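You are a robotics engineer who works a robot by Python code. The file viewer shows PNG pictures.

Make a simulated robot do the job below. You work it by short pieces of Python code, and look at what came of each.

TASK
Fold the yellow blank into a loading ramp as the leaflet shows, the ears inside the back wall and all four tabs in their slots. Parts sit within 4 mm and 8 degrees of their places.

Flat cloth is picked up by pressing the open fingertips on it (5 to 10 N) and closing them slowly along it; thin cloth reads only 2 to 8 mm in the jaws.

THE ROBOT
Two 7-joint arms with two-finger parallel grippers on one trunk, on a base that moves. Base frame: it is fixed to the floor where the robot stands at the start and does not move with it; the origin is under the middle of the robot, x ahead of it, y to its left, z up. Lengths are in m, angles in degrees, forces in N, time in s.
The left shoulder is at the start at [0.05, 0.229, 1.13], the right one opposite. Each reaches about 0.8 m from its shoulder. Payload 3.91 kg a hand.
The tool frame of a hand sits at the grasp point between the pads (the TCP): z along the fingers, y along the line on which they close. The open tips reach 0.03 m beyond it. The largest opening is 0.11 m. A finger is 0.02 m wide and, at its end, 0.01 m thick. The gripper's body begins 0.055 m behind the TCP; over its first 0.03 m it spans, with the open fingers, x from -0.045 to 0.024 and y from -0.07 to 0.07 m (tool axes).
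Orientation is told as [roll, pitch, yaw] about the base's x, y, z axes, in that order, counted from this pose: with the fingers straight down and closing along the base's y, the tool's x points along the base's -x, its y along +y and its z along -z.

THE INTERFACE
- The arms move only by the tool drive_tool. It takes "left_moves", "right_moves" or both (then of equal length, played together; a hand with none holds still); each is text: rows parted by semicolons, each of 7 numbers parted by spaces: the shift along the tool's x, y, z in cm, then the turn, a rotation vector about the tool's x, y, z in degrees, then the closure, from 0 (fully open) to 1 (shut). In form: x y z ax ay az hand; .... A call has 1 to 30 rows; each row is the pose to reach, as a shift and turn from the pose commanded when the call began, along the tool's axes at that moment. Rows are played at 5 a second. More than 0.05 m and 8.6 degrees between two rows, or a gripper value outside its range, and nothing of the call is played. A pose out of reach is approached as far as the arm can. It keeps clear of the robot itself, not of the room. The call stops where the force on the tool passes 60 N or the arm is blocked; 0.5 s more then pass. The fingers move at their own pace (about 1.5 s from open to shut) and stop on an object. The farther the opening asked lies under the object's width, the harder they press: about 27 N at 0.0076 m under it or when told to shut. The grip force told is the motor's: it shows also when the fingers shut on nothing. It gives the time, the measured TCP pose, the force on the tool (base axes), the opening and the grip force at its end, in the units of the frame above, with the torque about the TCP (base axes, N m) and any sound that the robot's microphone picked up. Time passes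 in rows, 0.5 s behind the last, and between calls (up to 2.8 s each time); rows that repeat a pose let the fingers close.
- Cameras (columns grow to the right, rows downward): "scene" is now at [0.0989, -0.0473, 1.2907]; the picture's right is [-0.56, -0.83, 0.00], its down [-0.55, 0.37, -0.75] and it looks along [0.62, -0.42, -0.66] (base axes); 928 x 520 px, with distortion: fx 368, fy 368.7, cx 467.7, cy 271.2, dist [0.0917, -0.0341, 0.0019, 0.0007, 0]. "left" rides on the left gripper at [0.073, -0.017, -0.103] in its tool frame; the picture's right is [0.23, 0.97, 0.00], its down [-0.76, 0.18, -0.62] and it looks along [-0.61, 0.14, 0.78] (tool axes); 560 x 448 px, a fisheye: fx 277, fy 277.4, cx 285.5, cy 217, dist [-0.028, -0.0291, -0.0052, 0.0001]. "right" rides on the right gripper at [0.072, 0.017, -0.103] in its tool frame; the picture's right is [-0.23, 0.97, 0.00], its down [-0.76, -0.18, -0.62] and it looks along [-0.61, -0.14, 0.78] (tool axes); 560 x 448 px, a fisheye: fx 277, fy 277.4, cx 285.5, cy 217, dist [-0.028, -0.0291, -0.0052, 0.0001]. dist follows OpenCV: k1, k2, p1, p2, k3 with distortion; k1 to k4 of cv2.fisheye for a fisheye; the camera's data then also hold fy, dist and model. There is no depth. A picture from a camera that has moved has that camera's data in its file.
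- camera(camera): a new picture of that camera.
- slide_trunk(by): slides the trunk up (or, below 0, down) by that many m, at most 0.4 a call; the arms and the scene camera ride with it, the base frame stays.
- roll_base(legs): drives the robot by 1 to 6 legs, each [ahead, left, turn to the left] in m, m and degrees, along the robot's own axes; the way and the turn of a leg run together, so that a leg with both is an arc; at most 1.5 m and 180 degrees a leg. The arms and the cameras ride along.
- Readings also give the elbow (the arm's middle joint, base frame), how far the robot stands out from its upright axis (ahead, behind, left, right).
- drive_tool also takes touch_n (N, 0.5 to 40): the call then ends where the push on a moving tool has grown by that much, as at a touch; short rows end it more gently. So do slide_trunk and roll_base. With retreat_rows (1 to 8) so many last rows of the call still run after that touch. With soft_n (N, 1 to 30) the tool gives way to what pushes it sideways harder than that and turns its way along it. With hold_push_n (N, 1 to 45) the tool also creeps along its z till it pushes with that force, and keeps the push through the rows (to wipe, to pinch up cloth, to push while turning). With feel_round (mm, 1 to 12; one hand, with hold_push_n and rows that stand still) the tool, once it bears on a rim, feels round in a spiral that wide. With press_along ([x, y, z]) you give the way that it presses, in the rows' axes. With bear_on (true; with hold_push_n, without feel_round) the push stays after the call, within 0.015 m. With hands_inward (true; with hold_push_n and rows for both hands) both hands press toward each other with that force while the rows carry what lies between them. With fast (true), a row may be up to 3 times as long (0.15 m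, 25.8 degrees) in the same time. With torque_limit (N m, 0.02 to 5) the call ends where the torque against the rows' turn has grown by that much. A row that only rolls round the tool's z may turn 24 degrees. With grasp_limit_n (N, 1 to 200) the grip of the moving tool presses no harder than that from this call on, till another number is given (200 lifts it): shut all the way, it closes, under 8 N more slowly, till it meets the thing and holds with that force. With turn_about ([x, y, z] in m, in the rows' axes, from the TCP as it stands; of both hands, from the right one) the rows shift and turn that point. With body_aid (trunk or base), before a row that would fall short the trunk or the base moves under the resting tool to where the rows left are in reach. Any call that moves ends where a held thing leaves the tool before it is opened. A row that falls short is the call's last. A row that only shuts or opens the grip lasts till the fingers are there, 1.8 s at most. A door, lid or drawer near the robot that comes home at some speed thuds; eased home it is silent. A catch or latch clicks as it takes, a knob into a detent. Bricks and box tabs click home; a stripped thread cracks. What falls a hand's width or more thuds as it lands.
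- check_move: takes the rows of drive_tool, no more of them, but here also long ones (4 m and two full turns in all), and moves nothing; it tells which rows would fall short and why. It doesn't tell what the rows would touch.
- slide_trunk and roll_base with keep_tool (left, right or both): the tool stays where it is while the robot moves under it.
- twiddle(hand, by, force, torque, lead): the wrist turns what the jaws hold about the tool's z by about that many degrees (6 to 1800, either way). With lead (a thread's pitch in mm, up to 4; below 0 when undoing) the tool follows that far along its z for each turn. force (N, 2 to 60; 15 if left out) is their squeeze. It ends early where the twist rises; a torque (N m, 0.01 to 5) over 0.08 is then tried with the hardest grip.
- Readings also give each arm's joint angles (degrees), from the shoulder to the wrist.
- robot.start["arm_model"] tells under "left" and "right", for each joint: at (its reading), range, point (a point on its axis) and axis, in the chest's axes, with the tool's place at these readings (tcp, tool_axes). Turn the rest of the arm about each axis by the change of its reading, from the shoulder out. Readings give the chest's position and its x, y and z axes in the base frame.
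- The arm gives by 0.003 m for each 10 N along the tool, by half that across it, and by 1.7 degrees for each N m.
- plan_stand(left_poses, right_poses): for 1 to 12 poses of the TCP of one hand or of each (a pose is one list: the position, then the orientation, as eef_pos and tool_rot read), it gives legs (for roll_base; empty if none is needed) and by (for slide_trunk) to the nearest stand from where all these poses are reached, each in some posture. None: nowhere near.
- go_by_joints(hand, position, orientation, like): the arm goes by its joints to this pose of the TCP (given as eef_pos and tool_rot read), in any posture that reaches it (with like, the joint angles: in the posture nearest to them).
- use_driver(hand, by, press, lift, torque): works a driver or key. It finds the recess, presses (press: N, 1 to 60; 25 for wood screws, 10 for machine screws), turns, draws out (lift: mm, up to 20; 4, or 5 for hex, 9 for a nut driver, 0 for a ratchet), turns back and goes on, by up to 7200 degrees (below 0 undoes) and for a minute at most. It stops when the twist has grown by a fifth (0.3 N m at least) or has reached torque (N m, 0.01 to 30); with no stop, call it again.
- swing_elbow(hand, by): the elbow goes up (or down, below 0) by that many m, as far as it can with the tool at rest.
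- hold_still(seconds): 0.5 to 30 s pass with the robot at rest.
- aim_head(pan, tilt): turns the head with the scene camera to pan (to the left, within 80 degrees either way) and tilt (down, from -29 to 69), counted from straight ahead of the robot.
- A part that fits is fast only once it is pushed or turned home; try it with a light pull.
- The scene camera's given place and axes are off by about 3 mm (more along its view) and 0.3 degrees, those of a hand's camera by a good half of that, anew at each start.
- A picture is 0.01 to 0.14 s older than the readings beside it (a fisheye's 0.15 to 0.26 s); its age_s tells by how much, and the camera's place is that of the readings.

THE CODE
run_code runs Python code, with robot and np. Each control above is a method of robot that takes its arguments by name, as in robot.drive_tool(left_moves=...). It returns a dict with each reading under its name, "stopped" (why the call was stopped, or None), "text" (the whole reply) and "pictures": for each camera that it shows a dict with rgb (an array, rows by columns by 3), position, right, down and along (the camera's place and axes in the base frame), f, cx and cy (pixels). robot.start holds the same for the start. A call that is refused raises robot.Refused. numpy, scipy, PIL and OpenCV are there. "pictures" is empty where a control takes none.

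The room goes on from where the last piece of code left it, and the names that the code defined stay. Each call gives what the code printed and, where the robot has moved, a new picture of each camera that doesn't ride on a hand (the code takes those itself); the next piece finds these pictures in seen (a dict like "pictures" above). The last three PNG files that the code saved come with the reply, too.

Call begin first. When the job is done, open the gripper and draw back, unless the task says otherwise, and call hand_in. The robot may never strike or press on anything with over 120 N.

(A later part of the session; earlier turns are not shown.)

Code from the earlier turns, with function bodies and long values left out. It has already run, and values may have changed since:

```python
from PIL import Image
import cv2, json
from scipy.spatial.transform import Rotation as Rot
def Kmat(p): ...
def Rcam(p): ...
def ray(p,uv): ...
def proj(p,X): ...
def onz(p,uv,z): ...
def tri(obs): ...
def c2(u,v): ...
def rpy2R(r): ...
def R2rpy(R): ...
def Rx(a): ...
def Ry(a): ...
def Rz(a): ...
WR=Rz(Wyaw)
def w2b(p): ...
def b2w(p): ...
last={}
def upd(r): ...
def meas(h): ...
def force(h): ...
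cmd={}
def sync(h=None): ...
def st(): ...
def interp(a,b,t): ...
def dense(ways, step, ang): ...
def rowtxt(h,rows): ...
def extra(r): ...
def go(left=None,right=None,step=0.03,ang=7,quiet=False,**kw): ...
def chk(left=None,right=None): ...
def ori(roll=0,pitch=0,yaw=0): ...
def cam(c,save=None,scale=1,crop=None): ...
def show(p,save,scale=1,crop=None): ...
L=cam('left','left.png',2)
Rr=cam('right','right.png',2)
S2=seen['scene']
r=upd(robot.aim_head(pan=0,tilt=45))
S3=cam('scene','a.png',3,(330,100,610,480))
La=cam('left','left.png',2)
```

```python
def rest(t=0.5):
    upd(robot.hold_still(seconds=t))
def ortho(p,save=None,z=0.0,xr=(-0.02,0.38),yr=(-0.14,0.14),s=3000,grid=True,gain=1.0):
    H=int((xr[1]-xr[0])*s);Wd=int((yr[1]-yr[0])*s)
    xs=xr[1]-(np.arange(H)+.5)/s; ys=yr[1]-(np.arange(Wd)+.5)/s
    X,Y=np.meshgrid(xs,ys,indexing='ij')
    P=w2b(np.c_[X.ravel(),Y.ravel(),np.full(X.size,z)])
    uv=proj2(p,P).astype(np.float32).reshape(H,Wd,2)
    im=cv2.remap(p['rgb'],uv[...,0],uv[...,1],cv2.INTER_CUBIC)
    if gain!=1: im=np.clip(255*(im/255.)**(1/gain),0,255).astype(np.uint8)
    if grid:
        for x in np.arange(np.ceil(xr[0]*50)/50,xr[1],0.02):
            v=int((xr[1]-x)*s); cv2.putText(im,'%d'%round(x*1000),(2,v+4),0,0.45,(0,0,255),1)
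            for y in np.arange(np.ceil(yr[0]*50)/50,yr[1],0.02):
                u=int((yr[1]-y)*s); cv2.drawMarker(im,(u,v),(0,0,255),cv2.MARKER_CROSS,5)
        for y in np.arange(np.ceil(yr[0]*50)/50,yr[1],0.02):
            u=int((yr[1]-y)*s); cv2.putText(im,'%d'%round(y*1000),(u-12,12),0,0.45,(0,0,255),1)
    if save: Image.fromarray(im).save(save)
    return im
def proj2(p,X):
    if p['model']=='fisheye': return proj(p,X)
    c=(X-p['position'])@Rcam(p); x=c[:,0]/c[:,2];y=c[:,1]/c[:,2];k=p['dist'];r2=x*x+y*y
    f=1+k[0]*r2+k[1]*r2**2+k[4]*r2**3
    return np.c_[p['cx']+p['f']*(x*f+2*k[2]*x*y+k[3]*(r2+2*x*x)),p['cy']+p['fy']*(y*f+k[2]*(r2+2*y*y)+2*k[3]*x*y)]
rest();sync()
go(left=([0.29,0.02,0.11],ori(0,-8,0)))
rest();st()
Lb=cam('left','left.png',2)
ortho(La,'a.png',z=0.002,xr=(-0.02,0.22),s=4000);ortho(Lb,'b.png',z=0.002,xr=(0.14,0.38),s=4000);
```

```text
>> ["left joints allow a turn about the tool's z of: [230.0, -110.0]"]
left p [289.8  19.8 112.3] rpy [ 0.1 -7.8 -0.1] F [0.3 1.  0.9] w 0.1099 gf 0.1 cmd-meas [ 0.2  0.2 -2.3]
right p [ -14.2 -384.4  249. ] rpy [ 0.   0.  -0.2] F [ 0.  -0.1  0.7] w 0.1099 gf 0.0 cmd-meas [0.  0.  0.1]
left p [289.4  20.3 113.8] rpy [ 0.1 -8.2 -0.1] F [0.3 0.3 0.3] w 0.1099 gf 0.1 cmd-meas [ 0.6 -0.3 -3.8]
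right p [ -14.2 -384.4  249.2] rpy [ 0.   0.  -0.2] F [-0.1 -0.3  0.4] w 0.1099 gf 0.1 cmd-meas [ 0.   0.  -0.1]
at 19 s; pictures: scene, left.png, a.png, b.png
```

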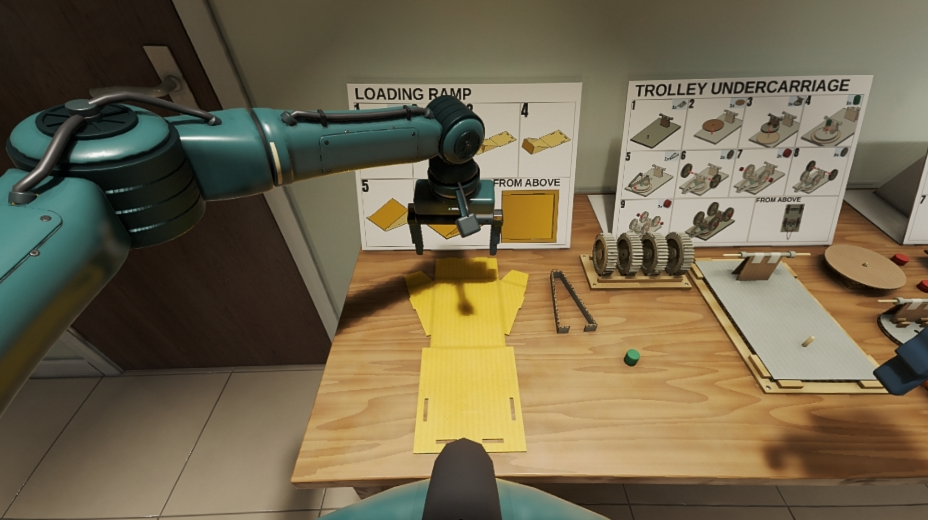

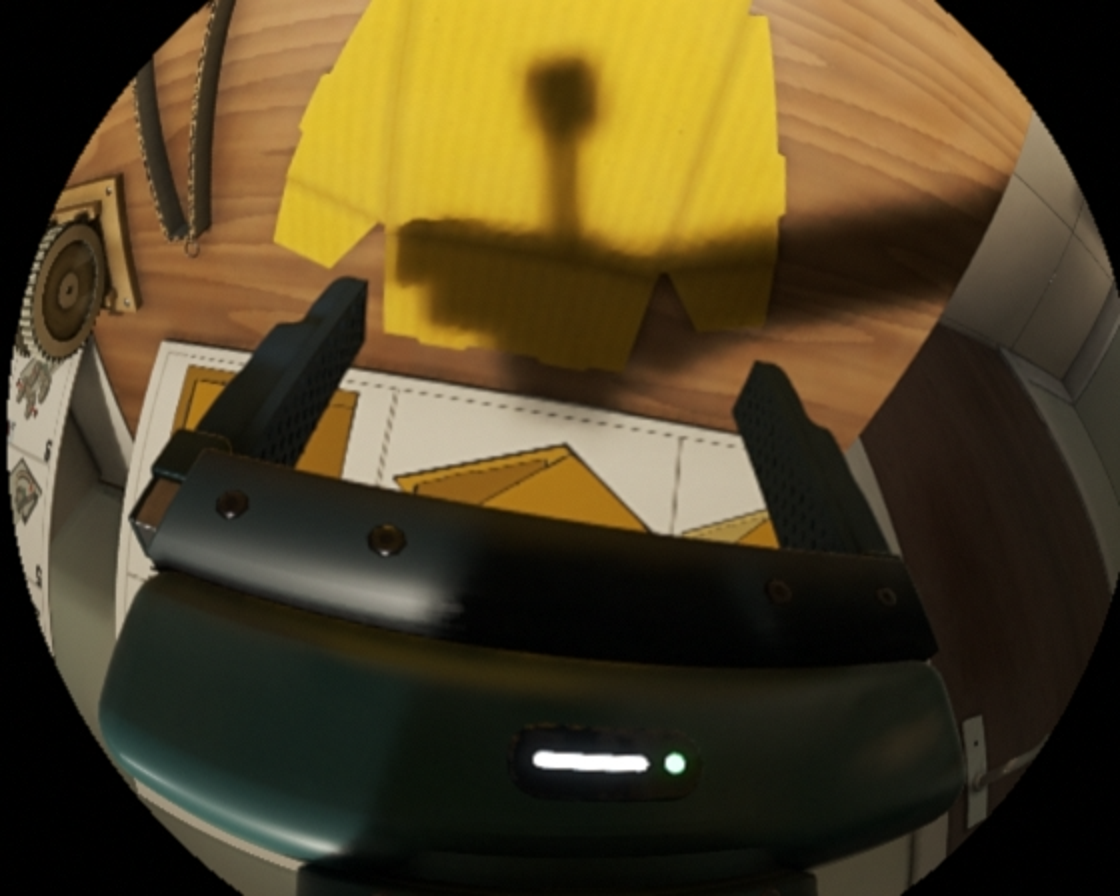

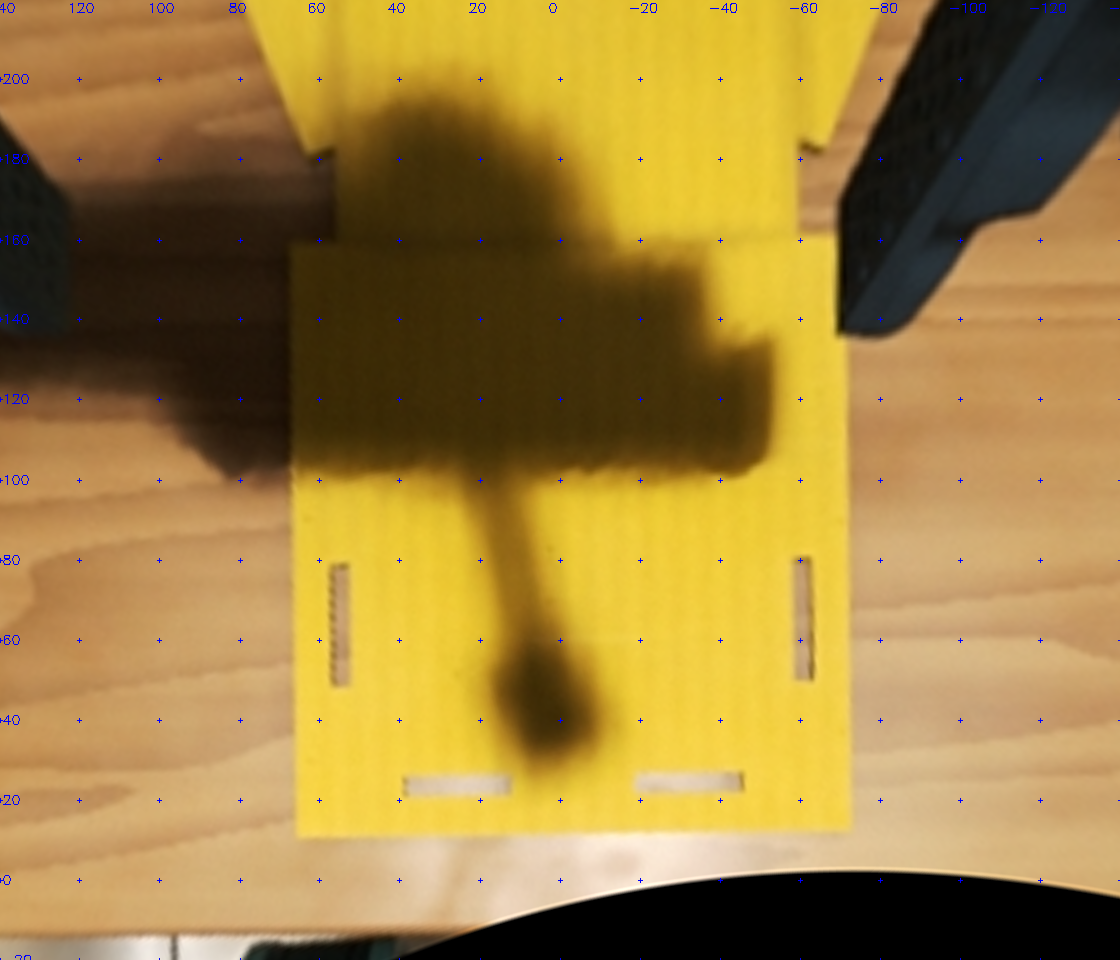

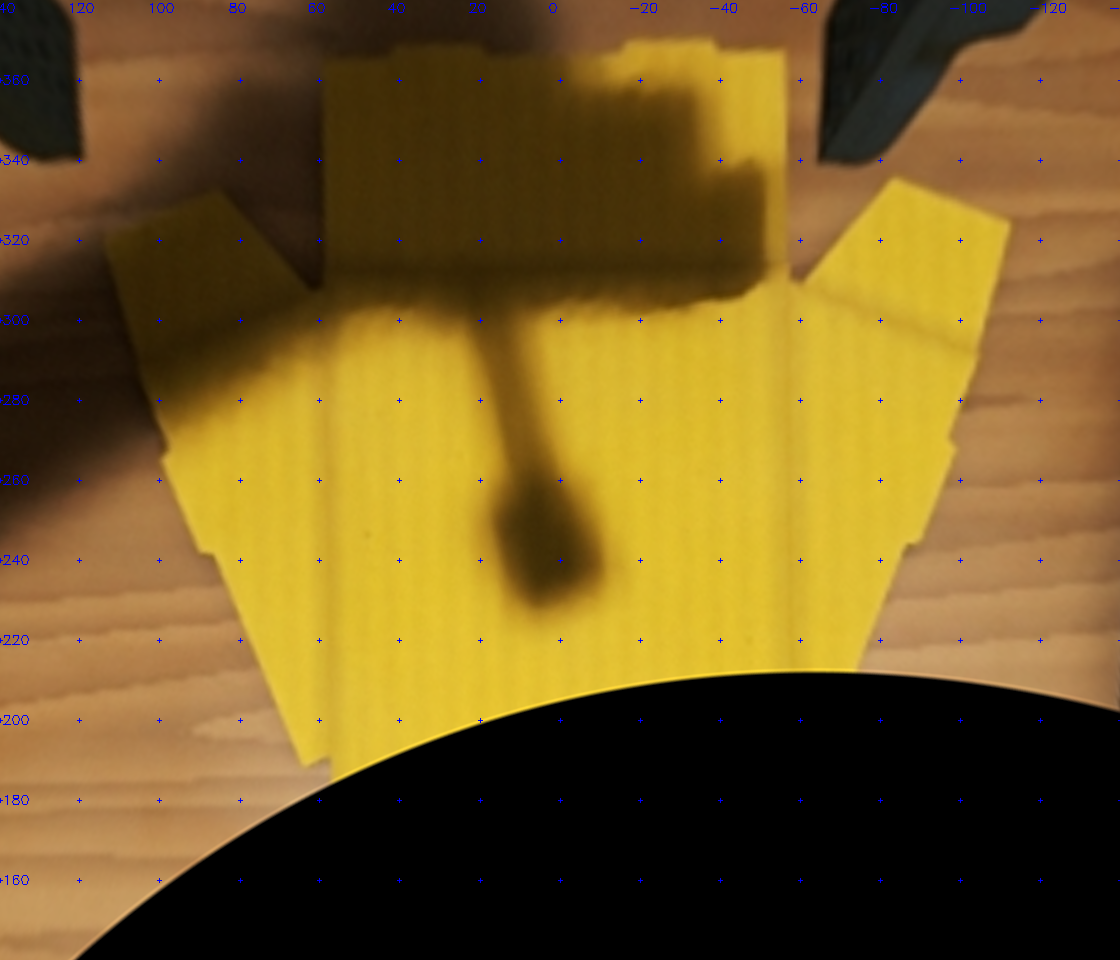

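```python
def fromortho(p,x,y,z=0.002): return proj(p,w2b([x/1000,y/1000,z]))
X,e=tri([(La,fromortho(La,181.5,63)),(Lb,fromortho(Lb,188.5,64.3))]);print(b2w(X),e)
X,e=tri([(La,fromortho(La,11,65.7)),(S3,(330+250/3,100+1061/3))]);print(b2w(X),e)
X,e=tri([(Lb,fromortho(Lb,324,-112.5)),(S3,(330+596/3,100+524/3))]);print(b2w(X),e)
go(left=([0.10,0.14,0.08],ori(0,0,0),1.0))
go(left=([0.10,0.14,0.045],ori(0,0,0),1.0))
r=go(left=([0.10,0.14,0.005],ori(0,0,0),1.0),step=0.002,touch_n=3)
rest();st()
Lc=cam('left','left.png',2)
```

```text
[ 0.1878  0.0661 -0.0069] [array([0.7, 0.3]), array([-1. , -0.4])]
[ 0.0101  0.0723 -0.0187] [array([0.9, 0.6]), array([0.6, 0.3])]
[ 0.3291 -0.1172 -0.0091] [array([ 1.3, -1.2]), array([ 0.5, -0.7])]
>> ["left joints allow a turn about the tool's z of: [250.0, -90.0]"]
left p [100.4 139.5  82.7] rpy [-0.3 -0.2 -0.1] F [-0.5  0.   0.1] w 0.0001 gf 20.5 cmd-meas [-0.4  0.5 -2.7]
right p [ -14.2 -384.4  249.1] rpy [ 0.   0.  -0.2] F [-0.2 -0.3 -0.1] w 0.1099 gf 0.1 cmd-meas [0. 0. 0.]
>> ["left joints allow a turn about the tool's z of: [250.0, -90.0]"]
left p [ 99.7 140.6  47.5] rpy [-0.1 -0.1 -0.1] F [ 0.4  0.1 -0.9] w 0.0001 gf 20.6 cmd-meas [ 0.3 -0.6 -2.5]
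right p [ -14.2 -384.5  249.1] rpy [ 0.   0.  -0.2] F [ 0.4  0.  -0.3] w 0.1099 gf 0.1 cmd-meas [-0.   0.1  0. ]
>> ["left joints allow a turn about the tool's z of: [250.0, -90.0]", "stopped in row 15 (left hand): the force on the tool changed by as much as was asked; the commanded pose now lies on the row's line, as far along as the tool got"]
STOPPED stopped in row 15 (left hand): the force on the tool changed by as much as was asked; the commanded pose now lies on the row's line, as far along as the tool got
left p [100.1 140.2  22.8] rpy [-0.1 -0.1 -0.1] F [-0.7  0.5 -0.1] w 0.0001 gf 20.4 cmd-meas [0. 0. 0.]
right p [ -14.3 -384.4  249.2] rpy [ 0.   0.  -0.2] F [-1.   0.5  0.7] w 0.1099 gf 0.0 cmd-meas [ 0.1  0.  -0.1]
left p [100.1 140.1  22.8] rpy [-0.1 -0.1 -0.1] F [0.5 0.6 0.5] w 0.0001 gf 20.6 cmd-meas [-0.   0.1  0. ]
right p [ -14.2 -384.4  249.2] rpy [ 0.   0.  -0.2] F [ 0.2  0.4 -0.3] w 0.1099 gf 0.1 cmd-meas [ 0.   0.  -0.1]
at 25 s; pictures: scene, left.png
```

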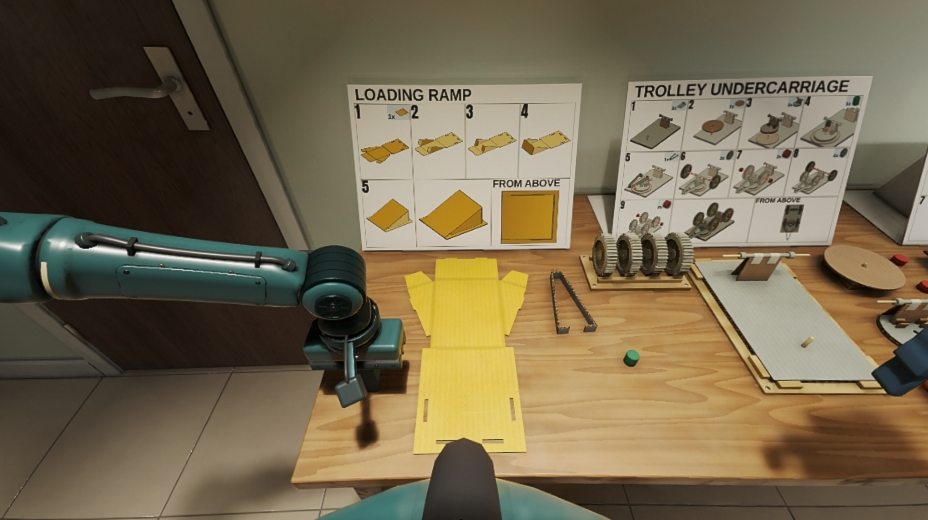

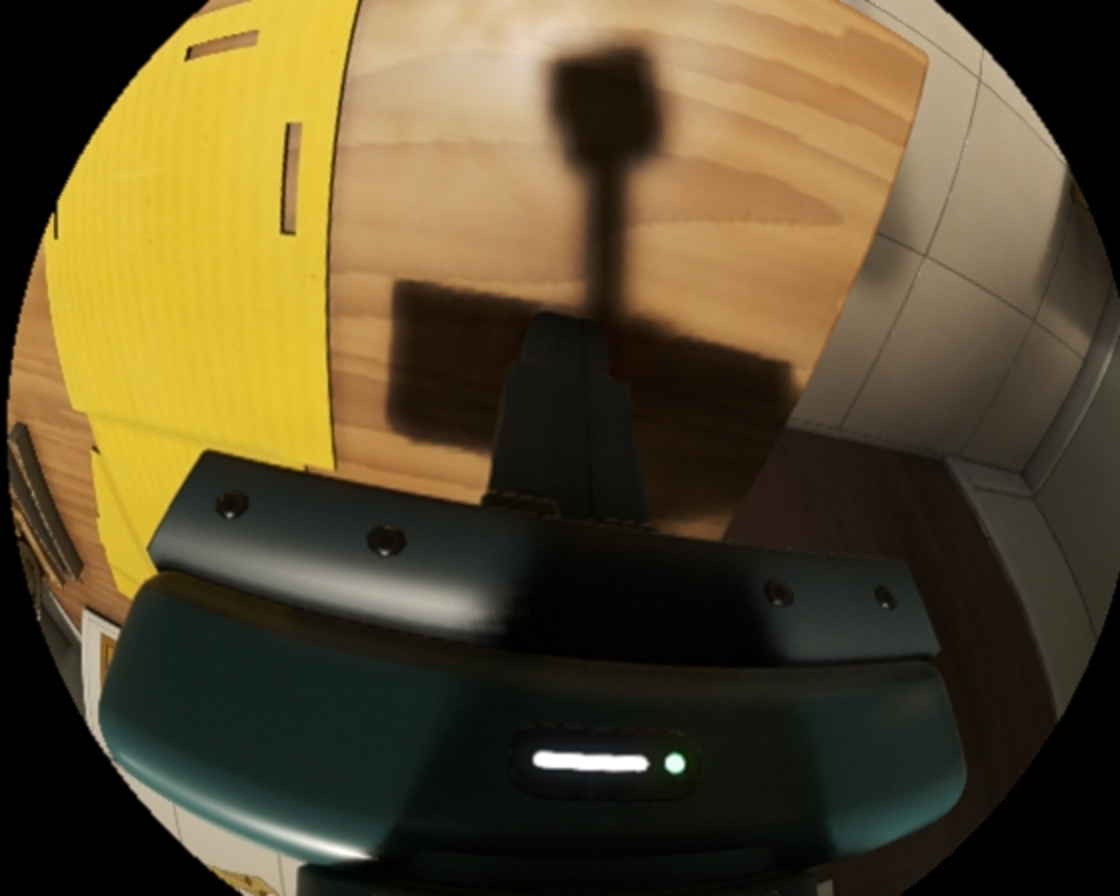

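```python
_extra=extra
def extra(r): return [l for l in _extra(r) if 'joints allow a turn' not in l]
def probe(h,d,n,step=0.0007,fmax=6):
    out=[]
    for i in range(n):
        p=cmd[h][0]+np.array(d)*step
        go(**{h:[(p,),(p,),(p,),(p,)]},quiet=True)
        F=force(h);m=meas(h)[0];out.append((p,m,F))
        print(np.round(p*1000,1),np.round(m*1000,2),np.round(F,1))
        if -F@np.array(d)>fmax: break
    return out
o=probe('left',[0,0,-1],8)
go(left=[([0.10,0.14,0.04],),([0.10,0.03,0.04],),([0.10,0.03,0.026],)],quiet=True)
o=probe('left',[0,0,-1],10)
go(left=([0.10,0.03,0.05],))
```

```text
[100.1 140.2  22.1] [100.11 140.13  22.8 ] [-0.4 -0.3  3.1]
[100.1 140.2  21.4] [100.11 140.13  22.8 ] [-0.4  1.2  5.1]
[100.1 140.2  20.7] [100.11 140.13  22.8 ] [-0.4  0.5  5.4]
[100.1 140.2  20. ] [100.11 140.13  22.8 ] [-1.1  1.   6.6]
[100.   30.   25.3] [100.81  29.46  25.4 ] [-0.1 -0.1  2.4]
[100.   30.   24.6] [100.72  29.43  25.3 ] [0.4 0.4 5.6]
[100.   30.   23.9] [100.72  29.43  25.3 ] [-1.5  0.3  5.1]
[100.   30.   23.2] [100.72  29.43  25.3 ] [-0.1  1.   7.4]
left p [98.3 30.4 48.8] rpy [-0.1 -0.2 -0.1] F [ 0.2 -0.3  0.7] w 0.0001 gf 20.5 cmd-meas [ 1.7 -0.4  1.2]
right p [ -14.2 -384.4  249.3] rpy [ 0.   0.  -0.2] F [-0.3  0.1  0. ] w 0.1099 gf 0.0 cmd-meas [ 0.   0.  -0.2]
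at 35 s; pictures: scene
```

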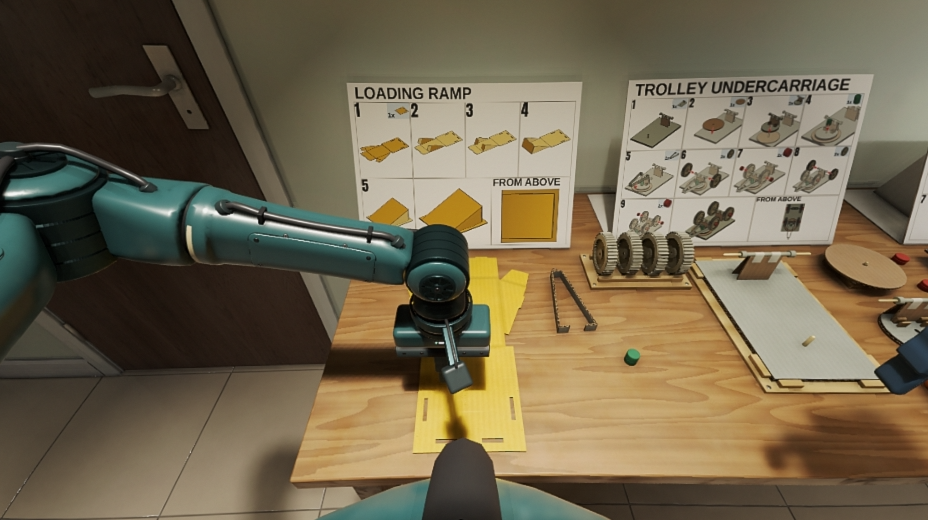

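```python
WO=np.array([0.557,-0.298,0.7798]); rest(); sync()
ortho(La,'a.png',z=0.0025,xr=(-0.02,0.22),s=4000);ortho(Lb,'b.png',z=0.0025,xr=(0.16,0.40),s=4000,gain=1.6);ortho(S3,'c.png',z=0.0025,xr=(-0.04,0.42),yr=(-0.28,0.22),s=2400);
```

```text
at 35 s; pictures: scene, a.png, b.png, c.png
```

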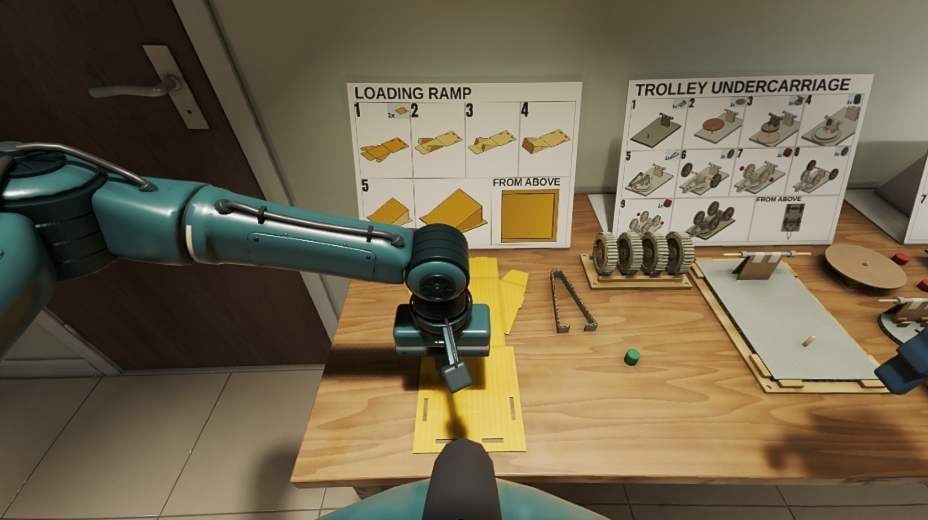

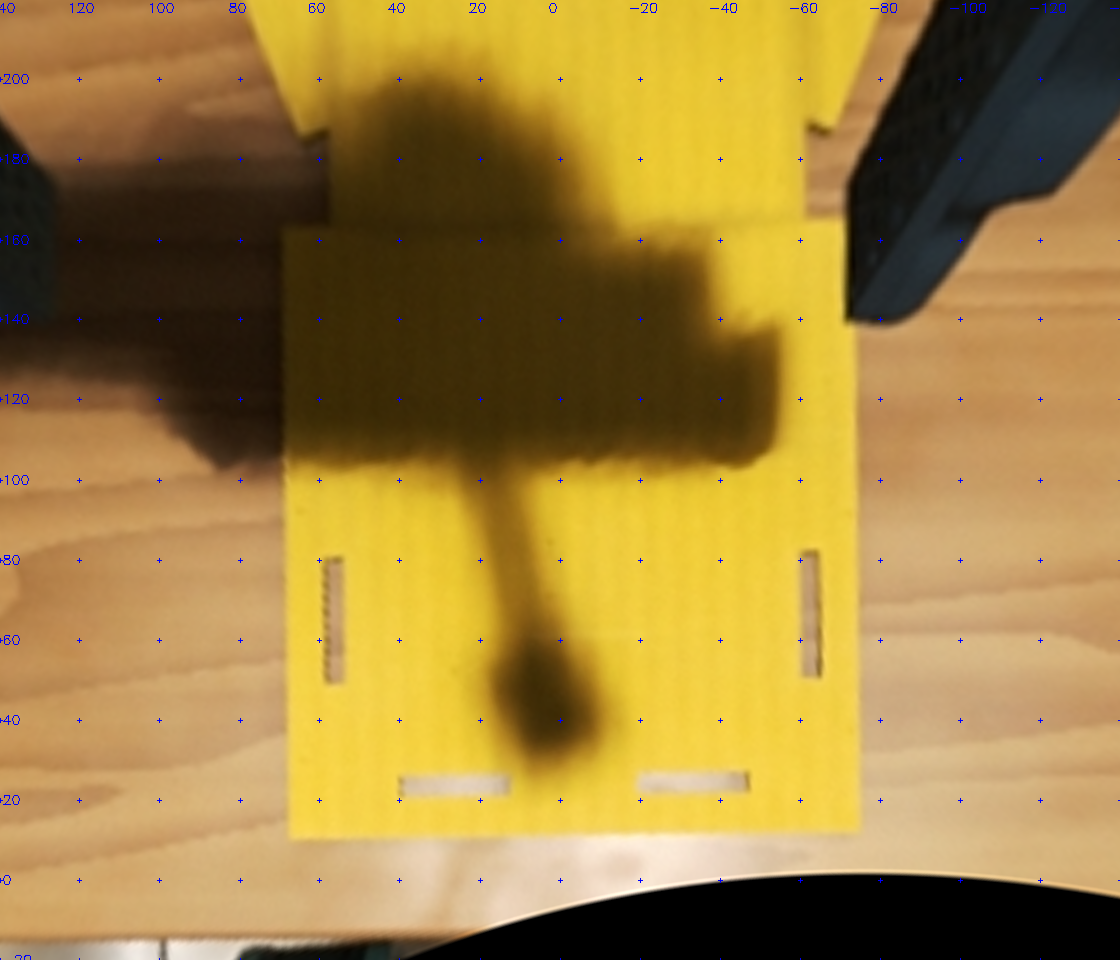

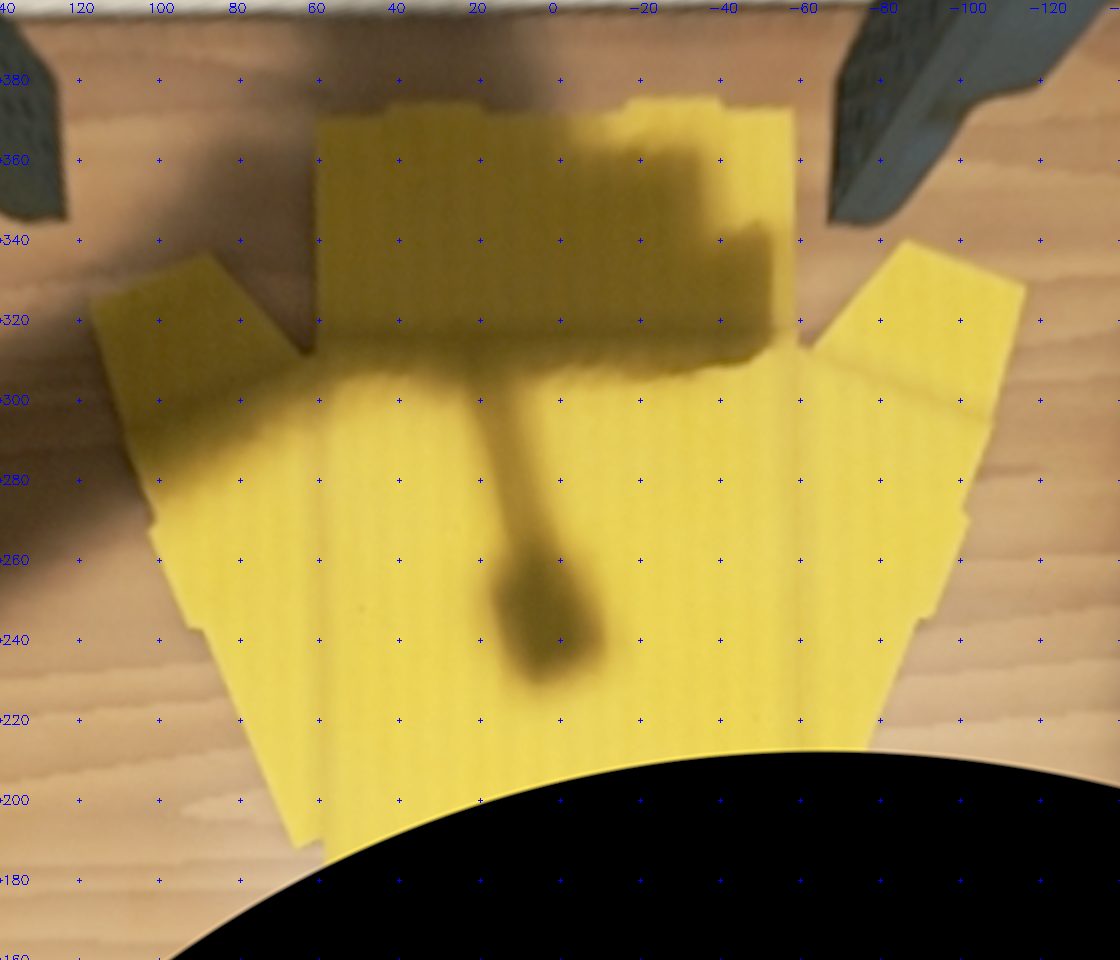

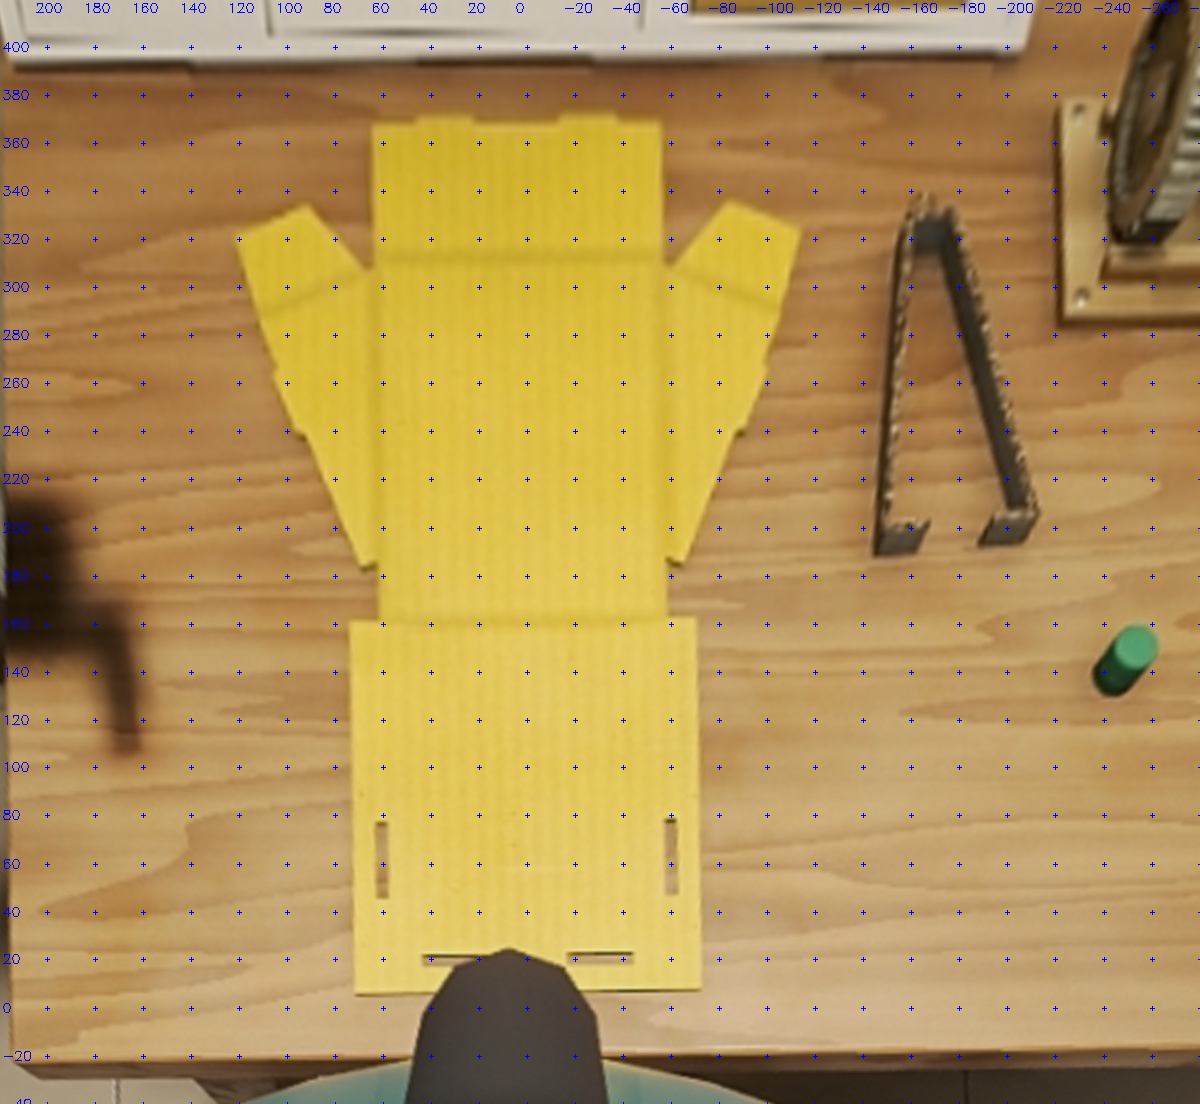

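```python
go(left=([0.10,0.03,0.07],ori(0,0,0),0.7),quiet=True)
chk(right=[([0.05,-0.25,0.22],ori(0,0,45)),([0.10,-0.16,0.14],ori(45,0,0)@Rz(-90))])
print(R2rpy(ori(45,0,0)@Rz(-90)), (ori(45,0,0)@Rz(-90)))
```

```text
right hand would fall short: row 2 (row 2: joint 7 at its end (1 is at the shoulder); short by 0.1 m and 49.0 degrees; another posture of the arm reaches the last pose; with body_aid the robot looks for a place from which the rows are in reach)
[  0. -45.  90.] [[-0.     -1.      0.    ]
 [-0.7071  0.      0.7071]
 [-0.7071  0.     -0.7071]]
at 36 s; pictures: scene
```

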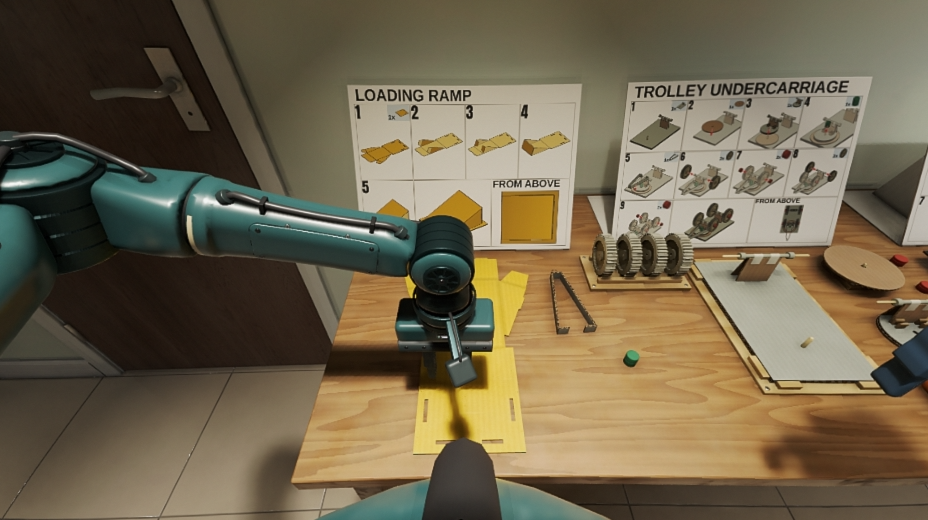

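```python
from scipy.optimize import least_squares
AM=robot.start['arm_model']
def chest(): 
    return b2w(last['chest position']), WR.T@np.array(last['chest axes'])
def fk(h,q,pts=False):
    m=AM[h];R=np.eye(3);t=np.zeros(3);P=[]
    for i in range(7):
        a=np.array(m['axis'][i]);a=a/np.linalg.norm(a);c=np.array(m['point'][i])
        P.append(R@c+t)
        Ri=Rot.from_rotvec(a*np.radians(q[i]-m['at'][i])).as_matrix()
        t=R@(c-Ri@c)+t;R=R@Ri
    cp,cR=chest()
    p=cp+cR@(R@np.array(m['tcp'])+t);Ro=cR@R@np.array(m['tool_axes'])
    if pts: return p,Ro,[cp+cR@x for x in P]
    return p,Ro
print(last['chest axes'],chest())
for h in ['left','right']:
    p,R=fk(h,last[h+'_joint angles']);print(p,meas(h)[0],R2rpy(R),last[h+'_joint angles'])
```

```text
[[0.9523, -0.3052, 0.0001], [0.3052, 0.9523, 0.0], [-0.0001, 0.0, 1.0]] (array([-0.2809,  0.0027,  0.3487]), array([[ 0.8154, -0.5789,  0.0001],
       [ 0.5789,  0.8154,  0.    ],
       [-0.0001,  0.    ,  1.    ]]))
[0.0145 0.2435 0.0701] [0.1006 0.0285 0.0705] [ 0.3425 -0.3345 35.3489] [88.8, 19.3, -105.1, 106.3, 84.2, -75.8, 87.9]
[ 0.1611 -0.1569  0.2555] [-0.0143 -0.3844  0.2563] [-0.0065  0.0547 35.4064] [45.3, 106.9, -30.1, 131.8, -70.2, 94.1, -148.0]
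at 36 s; pictures: none, as the robot has not moved
```

```python
def chest(): 
    return b2w(last['chest position']), WR.T@np.array(last['chest axes']).T
for h in ['left','right']:
    p,R=fk(h,last[h+'_joint angles']);print(p,meas(h)[0],R2rpy(R))
def ik(h,p,R,q0,w=0.0005):
    rg=np.array(AM[h]['range']);mid=rg.mean(1);half=(rg[:,1]-rg[:,0])/2
    def f(q):
        a,B=fk(h,q)
        return np.r_[(a-p)*10,Rot.from_matrix(B.T@R).as_rotvec(),w*20*((q-mid)/half)**3]
    s=least_squares(f,np.clip(q0,rg[:,0]+1,rg[:,1]-1),bounds=(rg[:,0],rg[:,1]),x_scale=50,max_nfev=60)
    return s.x,np.linalg.norm(s.fun[:6]),np.min(np.minimum(s.x-rg[:,0],rg[:,1]-s.x))
def postures(h,p,R,n=14):
    rg=np.array(AM[h]['range']);rs=np.random.RandomState(0);out=[]
    for i in range(n):
        q,e,m=ik(h,np.array(p),R,rs.uniform(rg[:,0],rg[:,1]))
        if e<0.01 and not any(np.abs(q-o).max()<12 for o in out):
            out.append(q);print(h,np.round(q),'margin',round(m),'elbow',np.round(fk(h,q,True)[2][3],2))
    return out
postures('right',[0.23,0,0.03],ori(30,-10,0));print()
postures('right',[0.23,-0.1,0.03],ori(5,0,0));print()
postures('left',[0.23,0,0.03],ori(-30,-10,0));print()
postures('left',[0.23,0.1,0.03],ori(-5,0,0));
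```

```text
[0.0995 0.0269 0.0701] [0.1006 0.0285 0.0705] [ 0.3425 -0.3456 -0.1911]
[-0.014  -0.3841  0.2556] [-0.0143 -0.3844  0.2563] [-0.0065  0.0435 -0.1336]
right [  69.   25.  -89.   84.  -99.   50. -126.] margin 46 elbow [ 0.04 -0.34  0.25]
right [ 33.   4. -30.  84.  41. -87.  32.] margin 27 elbow [-0.05 -0.24  0.1 ]
right [  48.   19.  -57.   84. -118.   70. -134.] margin 38 elbow [-0.   -0.31  0.16]
right [ 47.  19. -56.  84.  61. -71.  45.] margin 42 elbow [-0.   -0.31  0.15]

right [  79.   26.  -97.   80.  -95.   73. -125.] margin 42 elbow [ 0.05 -0.35  0.29]
right [  37.   -1.  -20.   80.   17. -113.   24.] margin 2 elbow [-0.03 -0.22  0.11]
right [  59.   23.  -66.   80. -117.   91. -130.] margin 24 elbow [ 0.02 -0.33  0.2 ]
right [ 59.  23. -66.  80.  63. -91.  50.] margin 24 elbow [ 0.02 -0.33  0.2 ]

left [  69.   25.  -89.   84.  -99.   50. -126.] margin 46 elbow [0.04 0.34 0.25]
left [ 33.   3. -29.  84.  39. -88.  32.] margin 26 elbow [-0.05  0.24  0.1 ]
left [  49.   19.  -58.   84. -118.   70. -133.] margin 39 elbow [0.   0.32 0.16]
left [ 48.  19. -57.  84.  61. -71.  46.] margin 42 elbow [-0.    0.31  0.16]

left [  79.   26.  -97.   80.  -95.   73. -125.] margin 42 elbow [0.05 0.35 0.29]
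left [  36.   -2.  -19.   80.   15. -113.   23.] margin 2 elbow [-0.03  0.21  0.11]
left [  65.   25.  -76.   80. -109.   85. -127.] margin 30 elbow [0.03 0.34 0.23]
left [ 58.  23. -65.  80.  62. -92.  50.] margin 23 elbow [0.02 0.33 0.2 ]
at 36 s; pictures: none, as the robot has not moved
```

```python
def gj(h,p,R,like=None):
    kw={} if like is None else {'like':[float(x) for x in like]}
    r=upd(robot.go_by_joints(hand=h,position=[float(x) for x in w2b(p)],orientation=[float(x) for x in R2rpy(WR@R)],**kw))
    print(extra(r),r['stopped']);rest();sync(h);st();print(last[h+'_joint angles'])
q,e,m=ik('right',np.array([0.08,-0.25,0.25]),ori(20,-10,0),[80,40,-90,110,85,-75,60]);print(q,e,m)
gj('right',[0.08,-0.25,0.25],ori(20,-10,0),q)
```

```text
[ 89.6     78.5252 -72.8934 127.8475 105.7769 -81.5808  48.7967] 3.8854363018865854e-05 16.15252199468341
[] None
left p [100.6  28.5  70.2] rpy [ 0.4 -0.2 -0.1] F [ 0.1 -0.2 -0.7] w 0.0329 gf 0.1 cmd-meas [-0.6  1.5 -0.2]
right p [  79.3 -251.3  250.3] rpy [ 19.8 -10.1   0. ] F [-0.3 -0.1 -0.5] w 0.1099 gf 0.0 cmd-meas [0. 0. 0.]
[76.2, 78.1, -60.2, 128.5, 103.3, -82.9, 49.2]
at 41 s; pictures: scene
```

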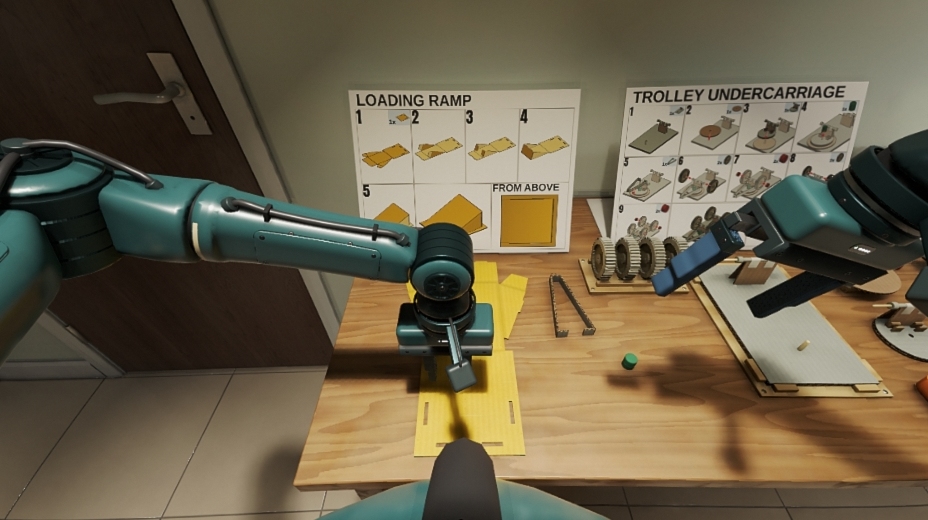

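```python
Rv=Rx(65)@ori(0,0,-90)
print(Rv)
go(left=([0.14,0.06,0.12],ori(0,0,0),0.7),quiet=True)
chk(right=[([0.12,-0.12,0.18],Rv),([0.13,-0.04,0.10],Rv)])
r=go(right=[([0.12,-0.12,0.18],Rv),([0.13,-0.04,0.10],Rv)])
print(last['right_joint angles'])
rest();Ra=cam('right','right.png',2)
```

```text
[[-0.      1.      0.    ]
 [ 0.4226  0.      0.9063]
 [ 0.9063  0.     -0.4226]]
every row is in reach
left p [139.6  57.3 120.4] rpy [ 0.5 -0.1 -0.1] F [ 0.4 -0.8  0.2] w 0.0329 gf 0.1 cmd-meas [ 0.4  2.7 -0.4]
right p [130.6 -38.   99.4] rpy [ -0.2  65.4 -90.2] F [ 0.2 -0.2 -0.6] w 0.1099 gf 0.0 cmd-meas [-0.6 -2.   0.6]
[53.3, 48.1, -76.7, 104.8, 122.1, -36.9, 110.9]
at 47 s; pictures: scene, right.png
```

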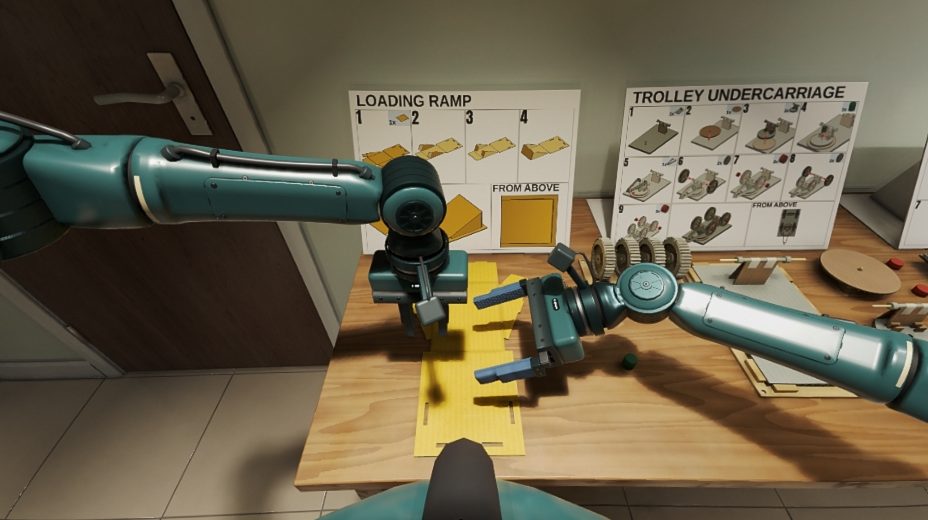

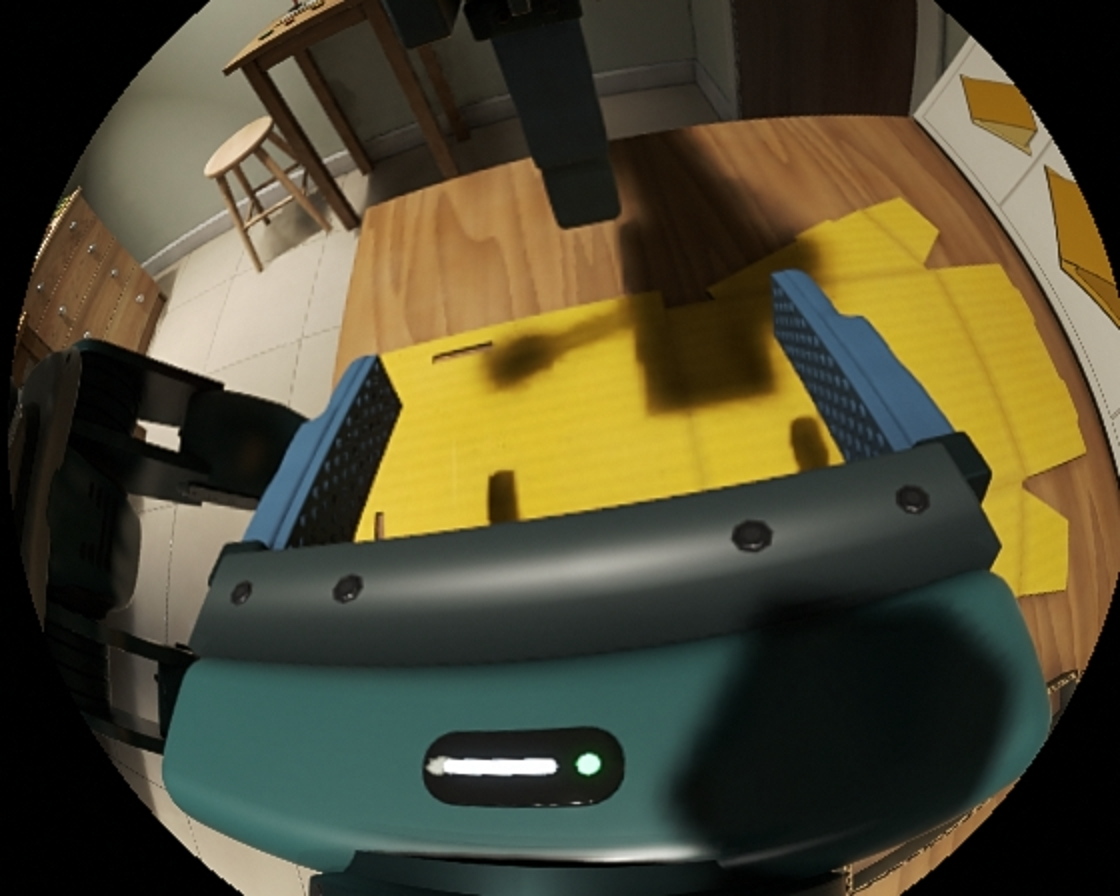

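```python
def plane(p,O,eu,ev,ur,vr,s=6000,save=None,gain=1.0,g=0.01):
    # image right = eu, image down = ev  (W frame)
    Wd=int((ur[1]-ur[0])*s);H=int((vr[1]-vr[0])*s)
    U,V=np.meshgrid(ur[0]+(np.arange(Wd)+.5)/s,vr[0]+(np.arange(H)+.5)/s)
    P=w2b(np.array(O)+U.reshape(-1,1)*np.array(eu)+V.reshape(-1,1)*np.array(ev))
    uv=proj2(p,P).astype(np.float32).reshape(H,Wd,2)
    im=cv2.remap(p['rgb'],uv[...,0],uv[...,1],cv2.INTER_CUBIC)
    if gain!=1: im=np.clip(255*(im/255.)**(1/gain),0,255).astype(np.uint8)
    if g:
        for v in np.arange(np.ceil(vr[0]/g)*g,vr[1],g):
            b=int((v-vr[0])*s);cv2.putText(im,'%d'%round(v*1000),(2,b+4),0,0.45,(255,0,0),1)
            for u in np.arange(np.ceil(ur[0]/g)*g,ur[1],g):
                cv2.drawMarker(im,(int((u-ur[0])*s),b),(255,0,0),cv2.MARKER_CROSS,5)
        for u in np.arange(np.ceil(ur[0]/g)*g,ur[1],g): cv2.putText(im,'%d'%round(u*1000),(int((u-ur[0])*s)-10,12),0,0.45,(255,0,0),1)
    if save: Image.fromarray(im).save(save)
    return im
p,R=meas('left')
i1=plane(Ra,p-R[:,1]*0.022,-R[:,0],R[:,2],(-0.04,0.04),(-0.06,0.045),gain=2)
go(left=([0.13,0.06,0.10],ori(0,0,-90),0.7),quiet=True);rest()
Rb=cam('right','right.png',2)
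p,R=meas('left')
i2=plane(Rb,p-R[:,0]*0.010,R[:,1],R[:,2],(-0.05,0.05),(-0.06,0.045),gain=2)
Image.fromarray(np.hstack([i1,i2])).save('a.png');st()
```

```text
left p [131.4  57.4  99.8] rpy [  0.1   0.3 -89.8] F [-0.1  0.1 -0.6] w 0.0329 gf 0.0 cmd-meas [-1.4  2.6  0.2]
right p [130.5 -38.   99.8] rpy [ -0.2  65.4 -90.1] F [-0.3  0.1  0.4] w 0.1099 gf 0.0 cmd-meas [-0.5 -2.   0.2]
at 51 s; pictures: scene, right.png, a.png
```

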